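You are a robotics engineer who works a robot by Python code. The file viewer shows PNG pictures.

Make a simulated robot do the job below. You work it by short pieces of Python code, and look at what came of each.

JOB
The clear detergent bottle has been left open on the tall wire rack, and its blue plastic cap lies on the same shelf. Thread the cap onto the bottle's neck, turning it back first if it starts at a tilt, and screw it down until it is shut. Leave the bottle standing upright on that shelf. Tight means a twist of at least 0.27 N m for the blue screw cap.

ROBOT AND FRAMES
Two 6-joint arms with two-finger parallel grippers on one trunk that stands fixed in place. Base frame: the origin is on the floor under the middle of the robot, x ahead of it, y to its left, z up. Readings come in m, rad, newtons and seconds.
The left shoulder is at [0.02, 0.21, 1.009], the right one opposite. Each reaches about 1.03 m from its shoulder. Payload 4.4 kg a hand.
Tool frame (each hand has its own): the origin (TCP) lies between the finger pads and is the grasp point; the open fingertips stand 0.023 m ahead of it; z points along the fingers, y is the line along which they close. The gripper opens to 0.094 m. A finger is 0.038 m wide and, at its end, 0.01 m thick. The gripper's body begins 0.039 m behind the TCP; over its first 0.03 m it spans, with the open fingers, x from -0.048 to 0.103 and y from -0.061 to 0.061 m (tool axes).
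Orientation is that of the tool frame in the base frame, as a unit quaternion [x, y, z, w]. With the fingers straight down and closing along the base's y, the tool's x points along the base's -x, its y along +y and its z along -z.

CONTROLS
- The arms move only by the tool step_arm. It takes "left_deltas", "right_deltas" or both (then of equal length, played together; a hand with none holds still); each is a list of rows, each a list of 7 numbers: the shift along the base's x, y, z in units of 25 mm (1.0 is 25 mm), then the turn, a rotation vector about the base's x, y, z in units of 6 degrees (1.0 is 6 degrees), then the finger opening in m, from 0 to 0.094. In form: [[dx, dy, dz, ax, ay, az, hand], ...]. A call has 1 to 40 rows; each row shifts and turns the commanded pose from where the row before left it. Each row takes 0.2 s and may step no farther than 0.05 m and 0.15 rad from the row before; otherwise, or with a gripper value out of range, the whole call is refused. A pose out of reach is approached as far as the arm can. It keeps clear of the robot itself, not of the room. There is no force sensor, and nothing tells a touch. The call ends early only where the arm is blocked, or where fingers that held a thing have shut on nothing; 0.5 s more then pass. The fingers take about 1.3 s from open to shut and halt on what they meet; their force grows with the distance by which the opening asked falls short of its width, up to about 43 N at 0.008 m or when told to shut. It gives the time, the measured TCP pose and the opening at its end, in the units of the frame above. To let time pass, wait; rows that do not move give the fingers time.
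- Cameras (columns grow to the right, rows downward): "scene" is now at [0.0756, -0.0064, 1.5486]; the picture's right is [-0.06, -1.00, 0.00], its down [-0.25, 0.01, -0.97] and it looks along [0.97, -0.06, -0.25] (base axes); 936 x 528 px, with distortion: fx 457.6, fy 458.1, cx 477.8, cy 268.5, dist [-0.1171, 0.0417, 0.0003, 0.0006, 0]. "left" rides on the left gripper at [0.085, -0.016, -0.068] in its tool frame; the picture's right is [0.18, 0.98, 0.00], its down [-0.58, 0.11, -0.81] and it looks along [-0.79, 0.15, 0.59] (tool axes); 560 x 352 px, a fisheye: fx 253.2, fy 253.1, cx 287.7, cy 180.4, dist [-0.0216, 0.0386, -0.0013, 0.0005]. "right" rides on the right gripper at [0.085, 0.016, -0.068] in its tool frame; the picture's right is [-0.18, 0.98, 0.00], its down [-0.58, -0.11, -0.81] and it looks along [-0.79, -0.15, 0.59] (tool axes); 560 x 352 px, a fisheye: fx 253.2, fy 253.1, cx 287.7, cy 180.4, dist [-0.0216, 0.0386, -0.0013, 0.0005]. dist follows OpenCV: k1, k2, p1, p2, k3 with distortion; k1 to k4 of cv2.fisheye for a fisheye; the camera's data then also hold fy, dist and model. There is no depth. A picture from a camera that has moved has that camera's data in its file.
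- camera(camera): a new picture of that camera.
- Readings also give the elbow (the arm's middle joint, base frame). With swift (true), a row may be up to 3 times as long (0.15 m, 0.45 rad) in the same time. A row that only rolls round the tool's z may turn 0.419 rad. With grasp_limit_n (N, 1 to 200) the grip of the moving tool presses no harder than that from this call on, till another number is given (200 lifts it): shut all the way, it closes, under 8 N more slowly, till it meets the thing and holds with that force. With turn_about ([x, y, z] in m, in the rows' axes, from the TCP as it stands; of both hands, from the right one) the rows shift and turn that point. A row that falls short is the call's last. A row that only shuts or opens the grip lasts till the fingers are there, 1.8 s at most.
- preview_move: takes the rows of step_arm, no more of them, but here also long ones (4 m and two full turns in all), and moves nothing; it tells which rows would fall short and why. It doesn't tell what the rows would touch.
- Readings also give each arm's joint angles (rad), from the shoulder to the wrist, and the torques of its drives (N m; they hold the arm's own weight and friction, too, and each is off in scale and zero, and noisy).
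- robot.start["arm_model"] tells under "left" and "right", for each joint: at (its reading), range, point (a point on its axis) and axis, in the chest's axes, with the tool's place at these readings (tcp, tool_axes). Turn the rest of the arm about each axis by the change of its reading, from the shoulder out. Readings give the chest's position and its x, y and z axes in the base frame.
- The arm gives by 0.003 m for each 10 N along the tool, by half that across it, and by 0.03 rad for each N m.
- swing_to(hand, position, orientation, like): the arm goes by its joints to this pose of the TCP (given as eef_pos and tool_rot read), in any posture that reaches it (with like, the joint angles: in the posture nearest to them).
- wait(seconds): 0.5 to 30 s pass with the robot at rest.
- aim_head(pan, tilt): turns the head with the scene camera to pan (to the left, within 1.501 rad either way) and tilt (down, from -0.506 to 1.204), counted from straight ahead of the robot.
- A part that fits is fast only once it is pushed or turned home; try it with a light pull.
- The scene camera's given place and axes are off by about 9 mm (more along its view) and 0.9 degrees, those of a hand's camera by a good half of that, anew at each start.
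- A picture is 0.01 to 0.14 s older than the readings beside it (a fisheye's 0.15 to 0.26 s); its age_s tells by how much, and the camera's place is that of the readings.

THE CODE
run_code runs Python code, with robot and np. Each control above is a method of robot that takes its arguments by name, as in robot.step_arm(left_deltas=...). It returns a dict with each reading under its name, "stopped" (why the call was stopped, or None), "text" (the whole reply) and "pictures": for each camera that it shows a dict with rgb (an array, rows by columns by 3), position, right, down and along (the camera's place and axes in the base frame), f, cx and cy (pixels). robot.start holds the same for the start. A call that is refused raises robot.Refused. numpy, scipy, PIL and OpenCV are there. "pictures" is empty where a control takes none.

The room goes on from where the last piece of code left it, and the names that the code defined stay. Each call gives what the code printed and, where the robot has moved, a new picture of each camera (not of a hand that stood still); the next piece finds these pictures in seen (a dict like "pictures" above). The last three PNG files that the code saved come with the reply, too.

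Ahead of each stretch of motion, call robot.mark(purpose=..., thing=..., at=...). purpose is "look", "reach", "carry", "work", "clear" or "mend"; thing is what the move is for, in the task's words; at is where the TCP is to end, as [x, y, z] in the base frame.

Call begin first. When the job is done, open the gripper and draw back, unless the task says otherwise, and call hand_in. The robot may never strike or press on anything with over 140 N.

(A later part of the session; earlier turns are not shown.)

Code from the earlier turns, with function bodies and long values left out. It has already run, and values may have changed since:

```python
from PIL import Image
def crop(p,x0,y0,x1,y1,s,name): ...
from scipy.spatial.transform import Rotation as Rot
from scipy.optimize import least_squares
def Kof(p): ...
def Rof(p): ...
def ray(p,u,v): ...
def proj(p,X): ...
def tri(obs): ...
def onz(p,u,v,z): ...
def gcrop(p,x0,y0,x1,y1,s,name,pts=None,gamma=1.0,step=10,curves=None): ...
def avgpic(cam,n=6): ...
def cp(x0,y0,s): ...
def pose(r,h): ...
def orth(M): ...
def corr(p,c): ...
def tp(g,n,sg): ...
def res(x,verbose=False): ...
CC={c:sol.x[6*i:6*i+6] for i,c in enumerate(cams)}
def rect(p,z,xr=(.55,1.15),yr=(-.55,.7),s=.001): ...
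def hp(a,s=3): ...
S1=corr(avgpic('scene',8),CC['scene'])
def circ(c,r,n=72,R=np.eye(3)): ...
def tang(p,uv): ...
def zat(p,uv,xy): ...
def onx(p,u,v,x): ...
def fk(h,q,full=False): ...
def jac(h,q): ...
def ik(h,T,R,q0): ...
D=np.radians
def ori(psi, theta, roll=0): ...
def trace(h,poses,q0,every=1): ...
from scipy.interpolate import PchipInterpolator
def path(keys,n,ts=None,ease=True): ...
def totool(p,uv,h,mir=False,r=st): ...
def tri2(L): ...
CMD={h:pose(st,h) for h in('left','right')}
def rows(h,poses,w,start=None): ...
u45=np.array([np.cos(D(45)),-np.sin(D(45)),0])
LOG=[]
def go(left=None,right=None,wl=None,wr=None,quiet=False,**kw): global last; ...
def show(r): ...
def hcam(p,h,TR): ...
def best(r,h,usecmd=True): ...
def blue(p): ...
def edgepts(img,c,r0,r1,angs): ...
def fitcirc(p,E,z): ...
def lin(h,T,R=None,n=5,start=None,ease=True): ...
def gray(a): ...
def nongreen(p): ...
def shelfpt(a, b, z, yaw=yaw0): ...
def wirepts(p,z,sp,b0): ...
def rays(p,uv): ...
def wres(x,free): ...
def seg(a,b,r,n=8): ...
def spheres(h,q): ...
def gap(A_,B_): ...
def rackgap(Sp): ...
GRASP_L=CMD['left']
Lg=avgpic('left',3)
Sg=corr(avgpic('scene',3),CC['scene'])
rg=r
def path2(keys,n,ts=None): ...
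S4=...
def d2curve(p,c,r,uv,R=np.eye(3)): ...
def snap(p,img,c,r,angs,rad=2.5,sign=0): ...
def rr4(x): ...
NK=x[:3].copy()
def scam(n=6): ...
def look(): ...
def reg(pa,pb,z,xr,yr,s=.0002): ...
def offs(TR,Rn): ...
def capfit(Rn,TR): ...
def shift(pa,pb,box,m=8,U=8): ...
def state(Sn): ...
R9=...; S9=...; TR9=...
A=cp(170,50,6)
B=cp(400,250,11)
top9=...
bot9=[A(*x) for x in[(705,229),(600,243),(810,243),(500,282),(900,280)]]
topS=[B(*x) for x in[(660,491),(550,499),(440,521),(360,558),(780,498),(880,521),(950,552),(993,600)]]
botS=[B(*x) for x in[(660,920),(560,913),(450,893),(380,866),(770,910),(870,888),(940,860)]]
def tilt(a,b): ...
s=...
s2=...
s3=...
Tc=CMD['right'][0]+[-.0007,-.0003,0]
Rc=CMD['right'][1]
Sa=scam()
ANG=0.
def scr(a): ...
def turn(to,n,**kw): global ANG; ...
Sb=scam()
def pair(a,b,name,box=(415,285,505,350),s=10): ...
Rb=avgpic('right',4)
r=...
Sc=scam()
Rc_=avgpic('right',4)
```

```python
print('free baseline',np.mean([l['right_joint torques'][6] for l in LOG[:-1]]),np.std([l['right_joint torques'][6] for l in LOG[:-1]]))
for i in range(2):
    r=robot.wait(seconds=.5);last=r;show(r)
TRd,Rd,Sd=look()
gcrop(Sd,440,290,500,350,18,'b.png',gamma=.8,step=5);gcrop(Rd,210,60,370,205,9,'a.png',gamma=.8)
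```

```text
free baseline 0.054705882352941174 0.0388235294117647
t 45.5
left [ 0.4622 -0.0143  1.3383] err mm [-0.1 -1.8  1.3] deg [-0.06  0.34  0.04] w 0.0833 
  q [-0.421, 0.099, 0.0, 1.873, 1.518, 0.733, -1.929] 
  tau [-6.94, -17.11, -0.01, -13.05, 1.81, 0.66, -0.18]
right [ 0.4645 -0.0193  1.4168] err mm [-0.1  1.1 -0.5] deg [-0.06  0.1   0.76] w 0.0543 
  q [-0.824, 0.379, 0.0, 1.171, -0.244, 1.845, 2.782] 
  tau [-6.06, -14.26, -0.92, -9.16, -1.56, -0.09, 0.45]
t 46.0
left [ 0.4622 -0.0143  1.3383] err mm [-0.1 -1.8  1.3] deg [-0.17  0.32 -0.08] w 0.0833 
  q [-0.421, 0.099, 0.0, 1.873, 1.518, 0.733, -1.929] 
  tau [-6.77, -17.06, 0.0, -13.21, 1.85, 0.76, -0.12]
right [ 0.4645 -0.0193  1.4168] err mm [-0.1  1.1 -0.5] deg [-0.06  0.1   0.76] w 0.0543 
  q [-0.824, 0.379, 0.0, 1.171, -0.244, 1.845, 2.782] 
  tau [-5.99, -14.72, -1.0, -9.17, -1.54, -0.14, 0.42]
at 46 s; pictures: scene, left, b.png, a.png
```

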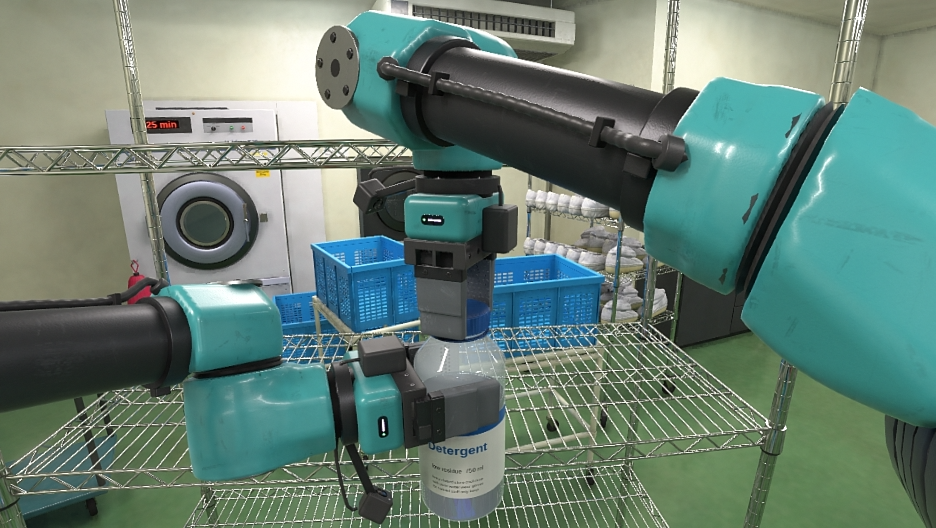

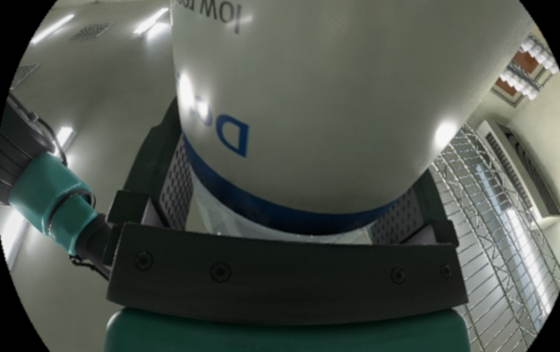

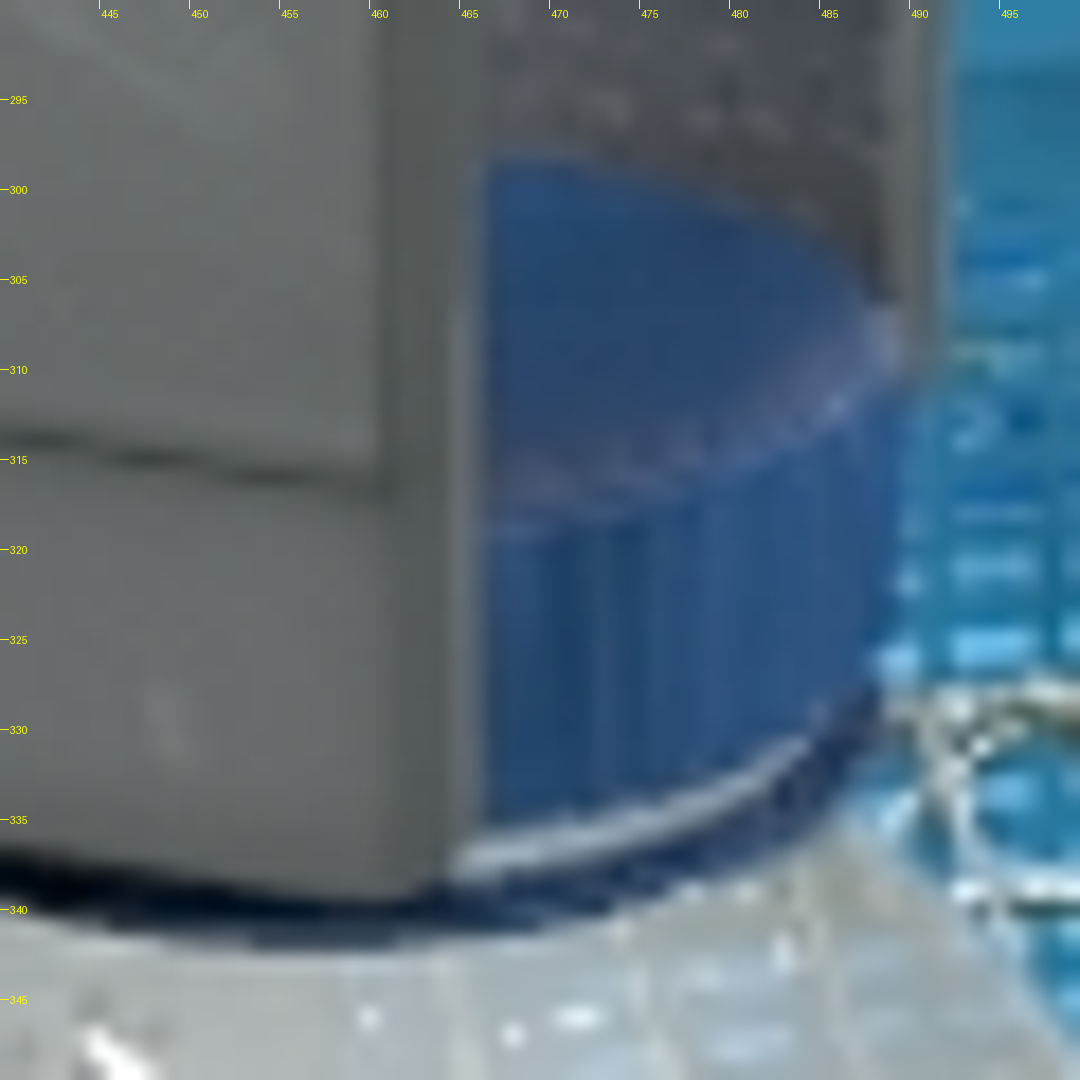

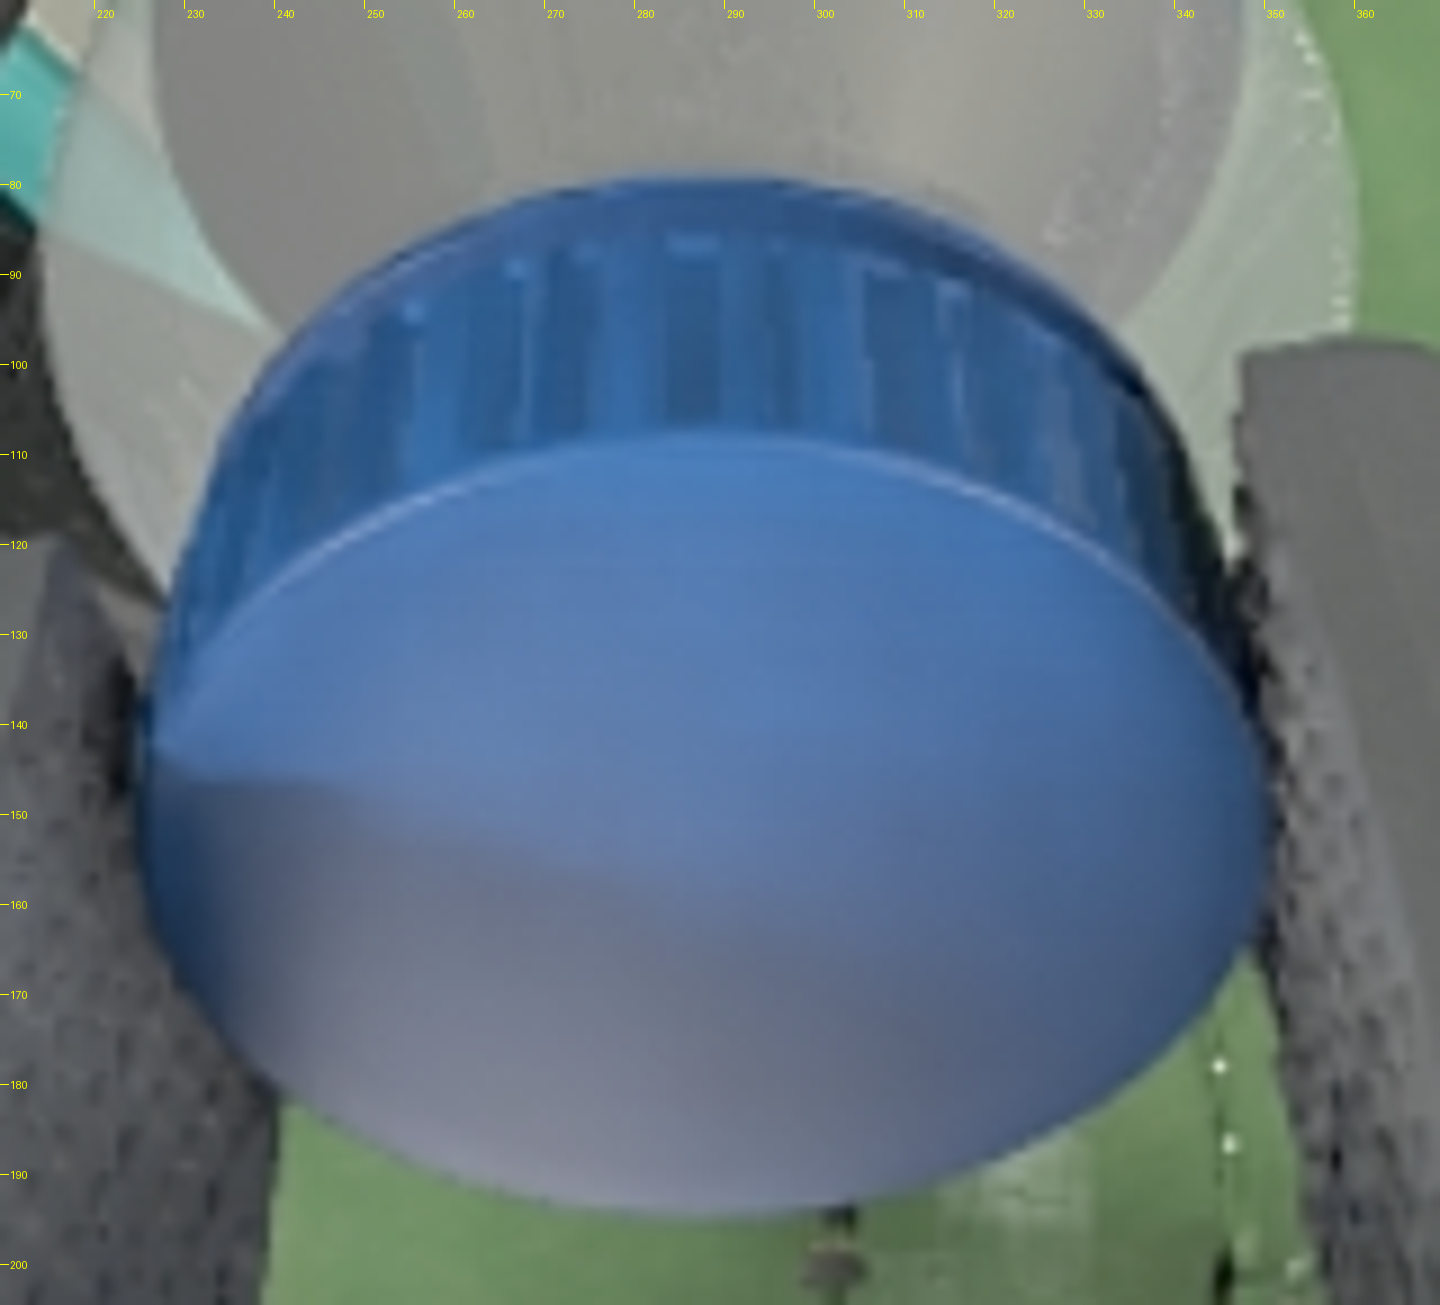

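```python
T0,R0c=CMD['right'];Te=np.array([.42,-.15,1.44])
f=PchipInterpolator([0,.33,.55,1],[T0,[T0[0],T0[1]-.001,1.436],[T0[0]-.012,T0[1]-.035,1.44],Te])
pR=[(T0,R0c)]+[(f(s),R0c) for s in np.linspace(0,1,10)[1:]]
pv=robot.preview_move(right_deltas=rows('right',pR,.078))['text'];print(pv)
if 'every row' in pv:
    robot.mark(purpose='clear',thing='blue plastic cap',at=[float(v) for v in Te])
    r=go(right=pR,wr=.078)
    Se=scam();state(Se);pair(S9,Se,'b.png')
    Le=avgpic('left',3);print('bottle in hand shift',shift(Lg,Le,(205,115,255,165)),shift(Lg,Le,(200,9,245,40)))
```

```text
every row is in reach
t 48.9
left [ 0.4626 -0.0138  1.3386] err mm [ 0.3 -1.3  1.6] deg [-0.03 -0.18  0.22] w 0.0833 
  q [-0.419, 0.098, 0.0, 1.873, 1.522, 0.731, -1.941] 
  tau [-6.7, -16.19, -0.04, -13.35, 1.95, 1.03, -0.09]
right [ 0.42   -0.1494  1.4366] err mm [ 0.   0.6 -3.4] deg [ 0.16 -0.04  0.25] w 0.0782 
  q [-0.726, 0.152, 0.0, 1.332, -0.272, 1.883, 2.674] 
  tau [-5.6, -7.82, -0.45, -9.2, -1.36, 0.1, 0.15]
px shifts: ring (-1.625, 0.75, 0.89) label (0.625, 0.375, 0.97) Lgrip (0.625, 0.75, 0.98) cap (0.625, 7.375, 0.66)
bottle in hand shift (0.5, -1.25, 0.79) (-0.125, -3.125, 0.58)
at 49 s; pictures: scene, right, left, b.png
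```

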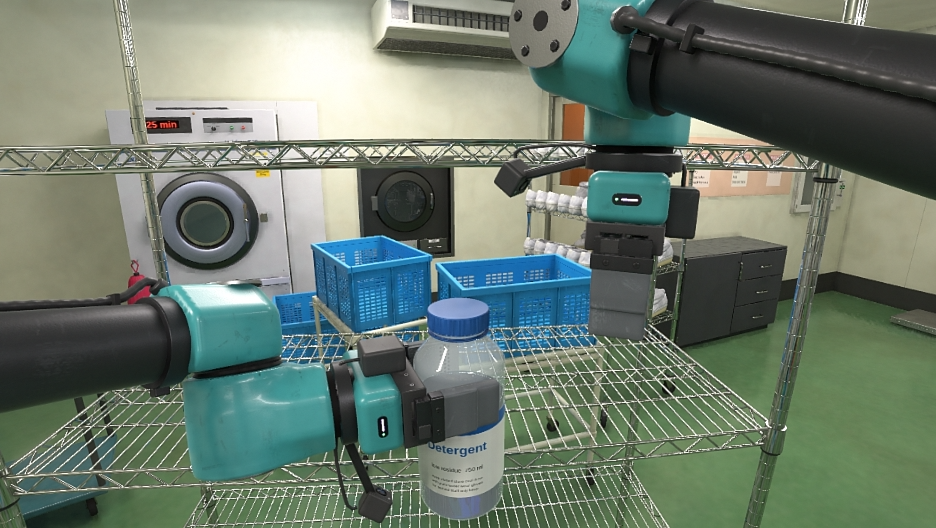

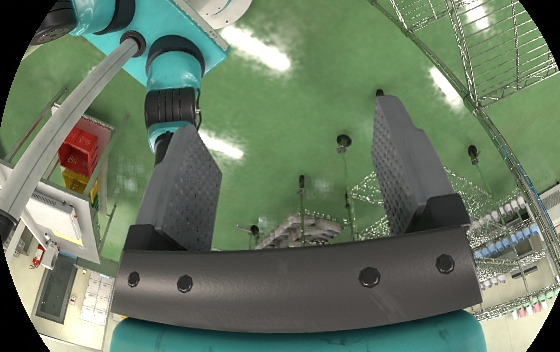

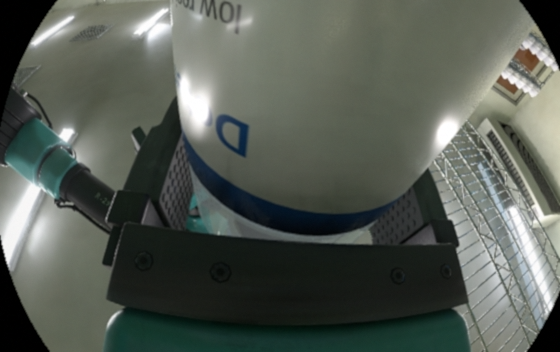

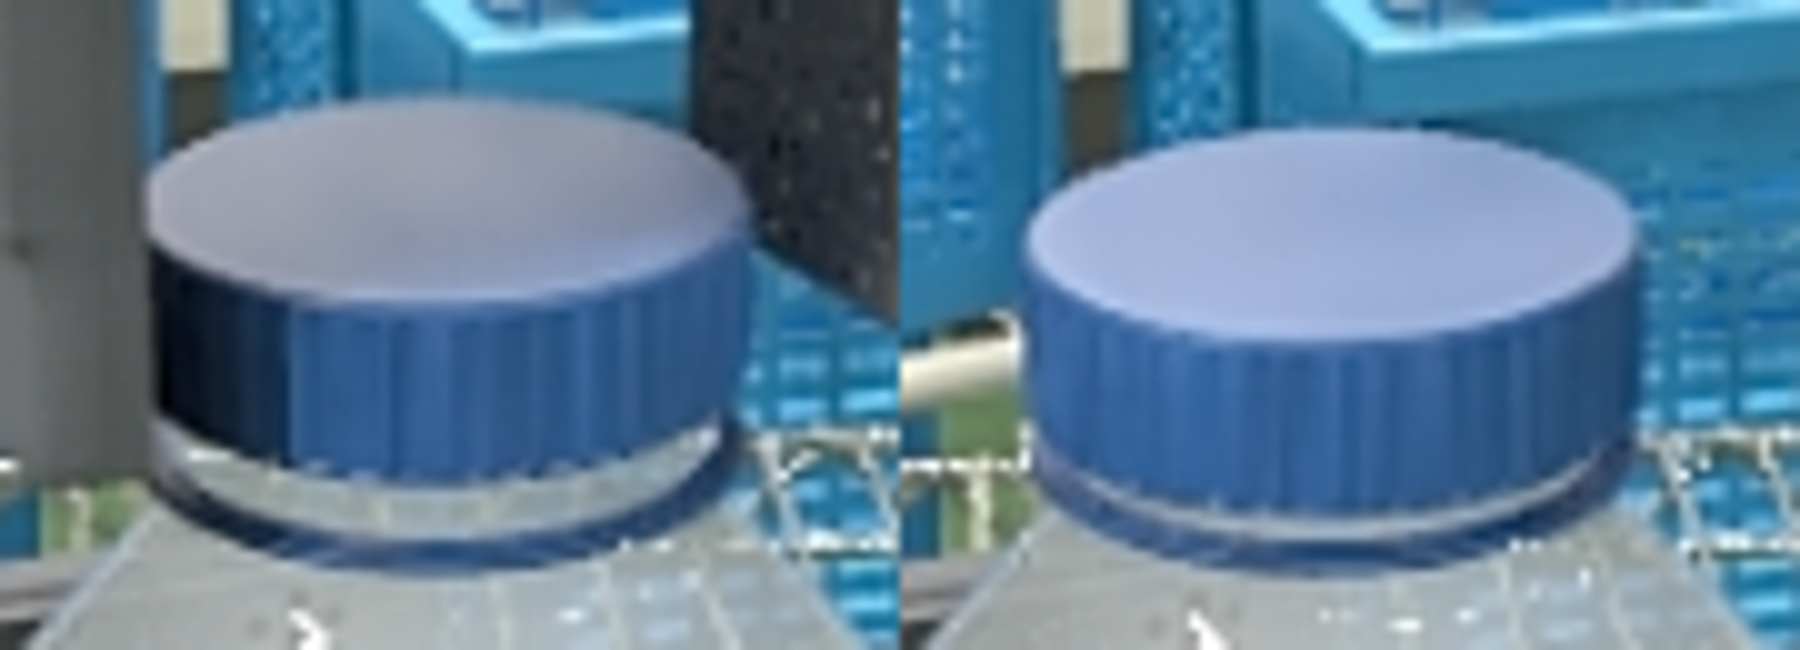

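```python
for i in range(3):
    r=robot.wait(seconds=.5);last=r;print(r['right_joint torques'][6],r['left_joint torques'][5])
print([(l['right_joint angles'][6],l['right_joint torques'][6],l['left_joint torques'][5]) for l in LOG[-9:]])
print('bottom',shift(S4,Se,(412,470,508,500)),'label',shift(S4,Se,(426,440,488,458)),'small text',shift(S4,Se,(428,474,488,495)),'shoulder',shift(S4,Se,(410,335,440,370)),'ring',shift(S4,Se,(430,336,488,344),4))
```

```text
0.1 1.02
0.08 1.01
0.07 1.04
[(-2.707, 0.06, 0.94), (-2.698, 0.01, 1.16), (-2.693, 0.05, 0.79), (-2.798, 0.07, 1.13), (-2.798, 0.05, 1.16), (-0.696, 0.03, 1.4), (1.398, 0.05, 1.06), (2.782, 0.51, 0.78), (2.674, 0.15, 1.03)]
bottom (0.5, 0.0, 0.95) label (0.375, 0.125, 0.98) small text (0.875, 0.0, 0.98) shoulder (-0.125, 0.125, 0.93) ring (-1.75, -0.375, 0.75)
at 50 s; pictures: scene
```

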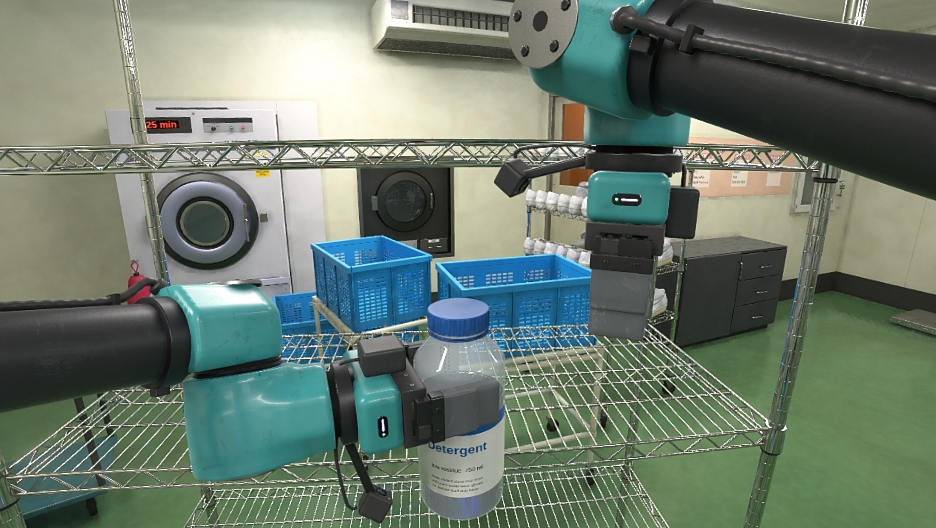

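```python
Tg=GRASP_L[0]
pL=path2([[*CMD['left'][0],-70,0,0],[.66,.035,1.31,-57,.4,0],[*(Tg+[-.008,0,.02]),-45,.7,0],[*(Tg+[0,0,.005]),-45,.7,0]],20,ts=[0,.42,.88,1])
pL+=lin('left',Tg+[0,0,-.0007],n=3,start=pL[-1],ease=False)
q=np.array(last['left_joint angles']);g=[]
for T,R in pL:
    q,e=ik('left',T,R,q);Sp=spheres('left',q);g.append((*rackgap(Sp),gap(Sp,spheres('right',last['right_joint angles']))))
print(np.min(g,0),np.array([p[0] for p in pL[-9:]]))
pv=robot.preview_move(left_deltas=rows('left',pL,0))['text'];print(pv)
if 'every row' in pv and np.min(g)>.007:
    robot.mark(purpose='carry',thing='clear detergent bottle',at=[float(v) for v in pL[-1][0]])
    r=go(left=pL)
    Sf=corr(avgpic('scene',4),CC['scene']);print('vs grasp time: bottom',shift(Sg,Sf,(396,366,438,388),4),'label',shift(Sg,Sf,(403,342,436,353),4));print(rg['left_joint torques'])
    pair(Sg,Sf,'b.png',(360,265,460,400),7)
```

```text
[0.088  0.01   0.1624] [[0.845  0.0586 1.2761]
 [0.8534 0.059  1.2708]
 [0.8577 0.059  1.2657]
 [0.8602 0.059  1.2612]
 [0.8611 0.059  1.2578]
 [0.8613 0.059  1.256 ]
 [0.8613 0.059  1.2541]
 [0.8613 0.059  1.2522]
 [0.8613 0.059  1.2503]]
every row is in reach
t 55.3
left [0.8614 0.0575 1.2509] err mm [ 0.1 -1.5  0.6] deg [-0.23 -0.08 -0.15] w 0.0833 
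  q [-0.175, 0.792, 0.0, 0.92, 1.323, 0.578, -1.691] 
  tau [-14.44, -41.92, -0.02, -13.13, 1.25, 0.33, -0.12]
right [ 0.4201 -0.1494  1.4365] err mm [ 0.1  0.6 -3.5] deg [0.   0.   0.25] w 0.0782 
  q [-0.726, 0.152, 0.0, 1.332, -0.274, 1.883, 2.674] 
  tau [-5.05, -8.35, -0.9, -9.04, -1.25, 0.02, 0.11]
vs grasp time: bottom (0.0, 0.0, 0.96) label (-0.125, -0.125, 0.97)
[-14.06, -36.69, -0.11, -10.12, 0.67, 0.4, -0.16]
at 55 s; pictures: scene, left, b.png
```

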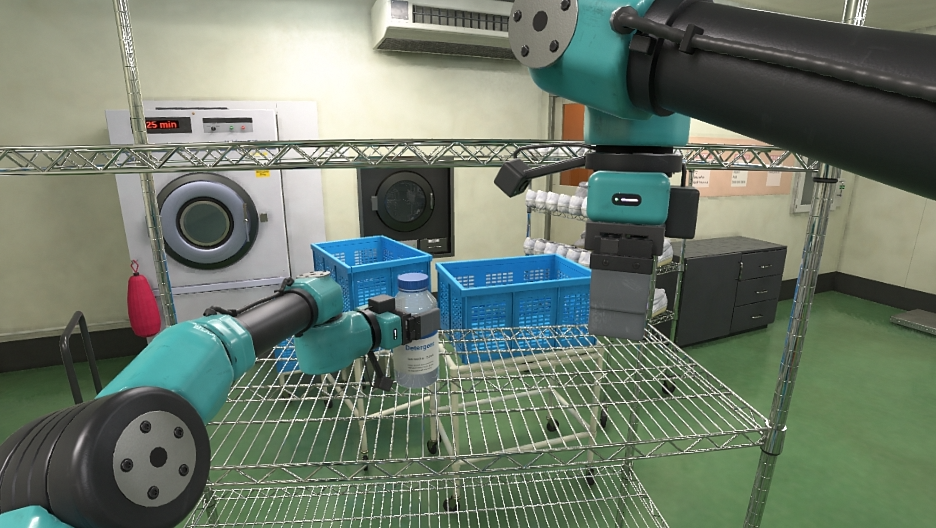

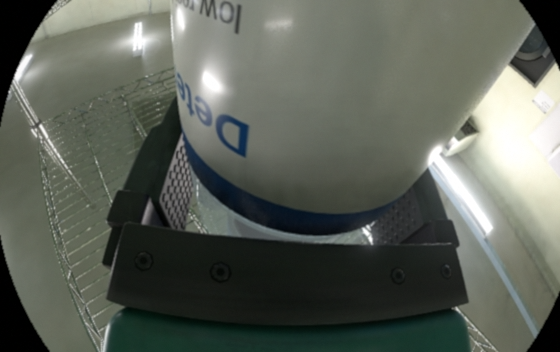

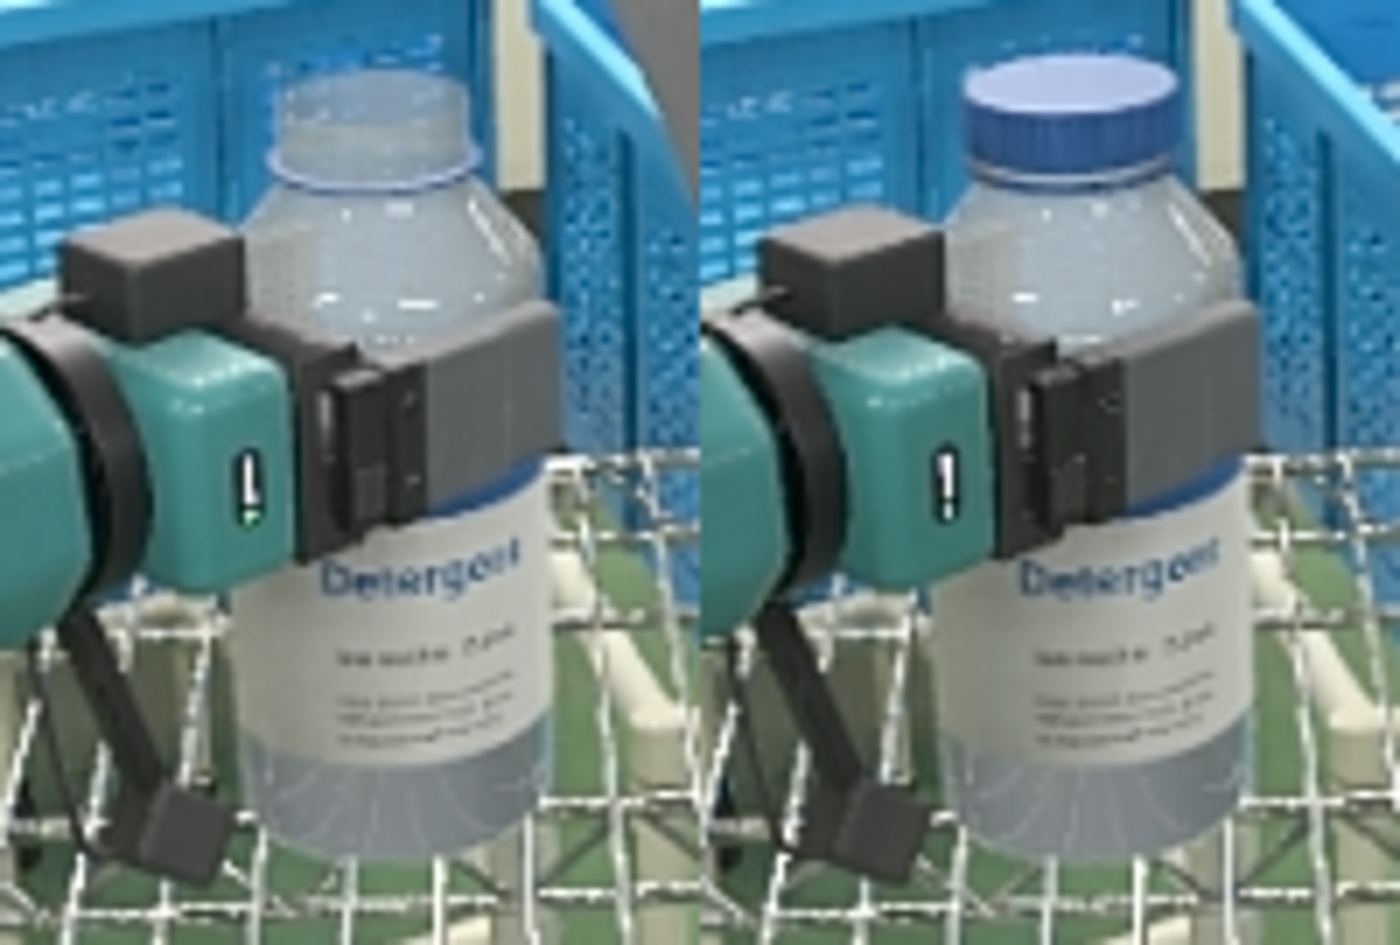

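```python
r=go(left=lin('left',CMD['left'][0]+[0,0,-.0014],n=1))
T0,R0c=CMD['left'];Te=np.array([.66,.2,1.29])
robot.mark(purpose='clear',thing='clear detergent bottle',at=[float(v) for v in Te])
pL=[(T0,R0c)]+[(T0-d*u45+[0,0,.08*d],R0c) for d in(.003,.01,.022,.038,.058,.08)]
f=PchipInterpolator([0,.3,1],[pL[-1][0],T0-.125*u45+[-.008,0,.016],Te]);pL+=[(f(s),R0c) for s in(.16,.34,.53,.71,.86,.96,1)]
pv=robot.preview_move(left_deltas=rows('left',pL,.094))['text'];print(pv)
if 'every row' in pv and r['left_joint torques'][3]>-12.3:
    r=go(left=pL,wl=.094)
    Sz=corr(avgpic('scene',6),CC['scene']);print('vs start: label',shift(S1,Sz,(403,342,436,372),5));pair(S1,Sz,'b.png',(370,265,460,400),7)
```

```text
t 55.5
left [0.8614 0.0575 1.2509] err mm [ 0.1 -1.5  2. ] deg [-0.27 -0.15  0.03] w 0.0833 
  q [-0.175, 0.792, 0.0, 0.92, 1.325, 0.578, -1.691] 
  tau [-13.79, -39.53, 0.07, -11.86, 1.1, 0.15, -0.11]
right [ 0.4201 -0.1494  1.4365] err mm [ 0.1  0.6 -3.5] deg [0.   0.   0.25] w 0.0782 
  q [-0.726, 0.152, 0.0, 1.332, -0.274, 1.883, 2.674] 
  tau [-5.31, -8.27, -0.55, -8.78, -1.28, -0.02, 0.05]
every row is in reach
t 59.0
left [0.6579 0.2015 1.2894] err mm [-2.1  1.5 -0.6] deg [-0.22 -0.26 -0.08] w 0.094 
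  q [0.016, 0.276, 0.0, 1.583, 1.51, 0.74, -1.977] 
  tau [-7.95, -23.7, 0.06, -9.63, 0.91, 0.65, -0.09]
right [ 0.4199 -0.1494  1.4365] err mm [-0.1  0.6 -3.5] deg [0.   0.   0.25] w 0.0782 
  q [-0.726, 0.152, 0.0, 1.332, -0.274, 1.883, 2.674] 
  tau [-5.54, -7.85, -0.75, -8.76, -1.3, 0.06, 0.04]
vs start: label (0.125, 0.125, 0.95)
at 59 s; pictures: scene, left, b.png
```

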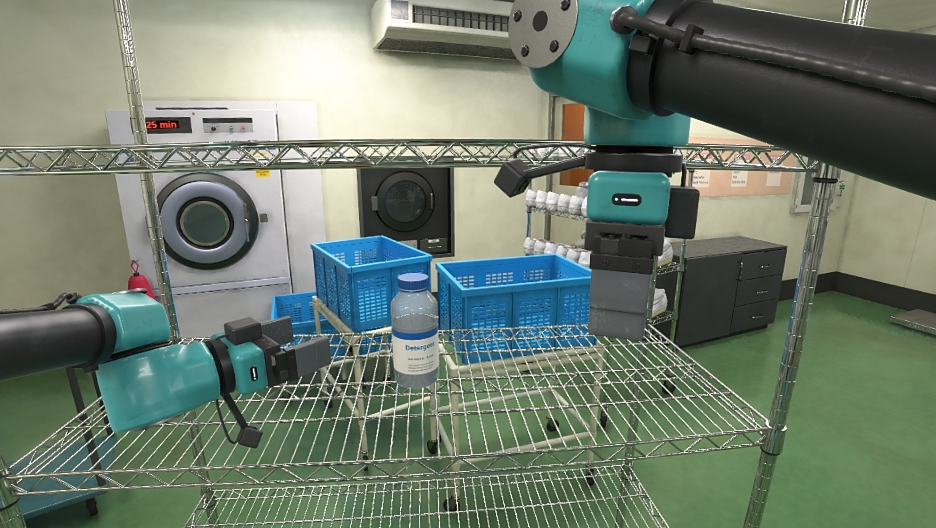

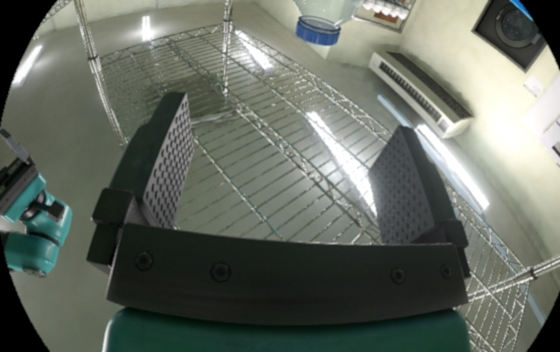

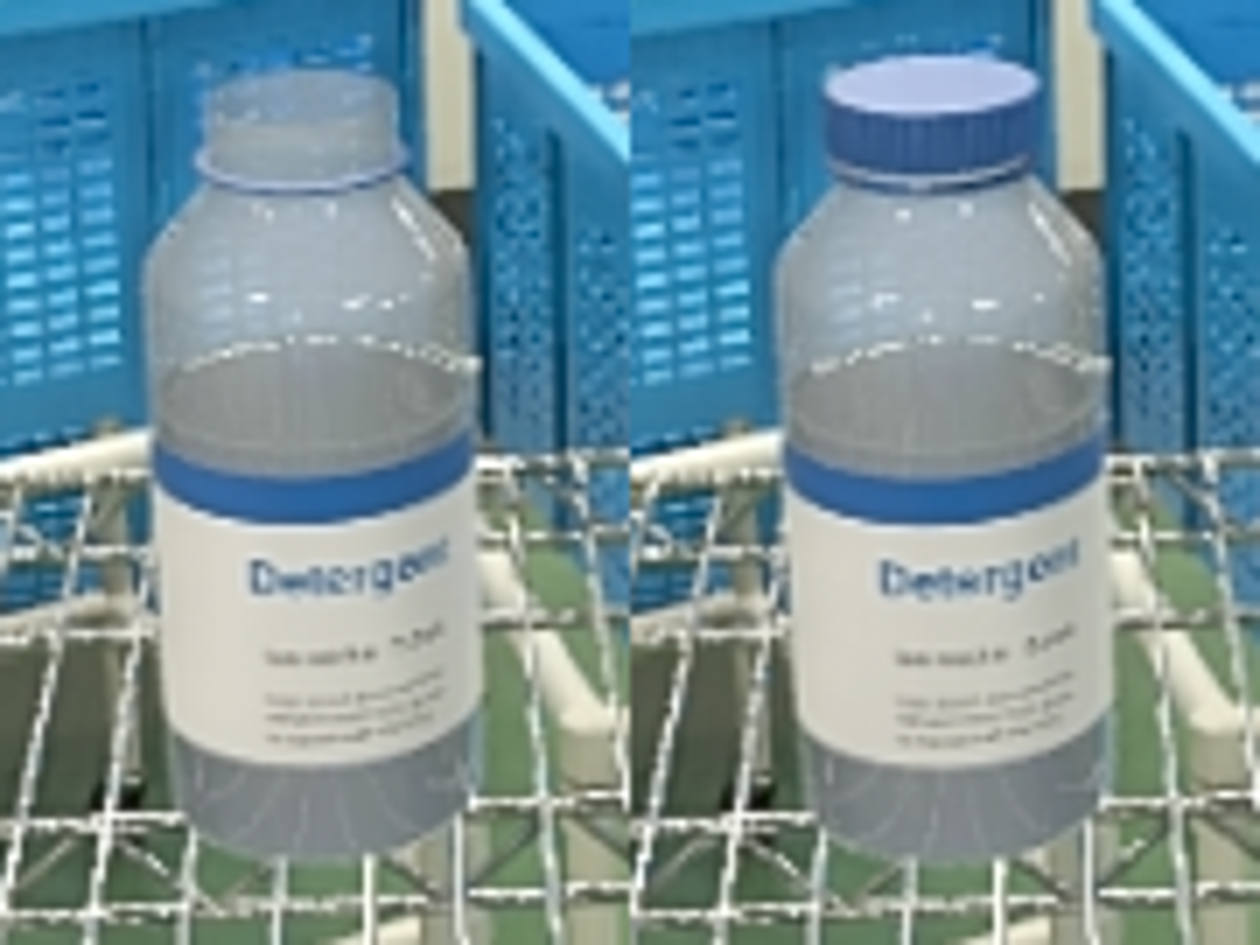

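Request:
hand_in()

```text
Handed in.
```

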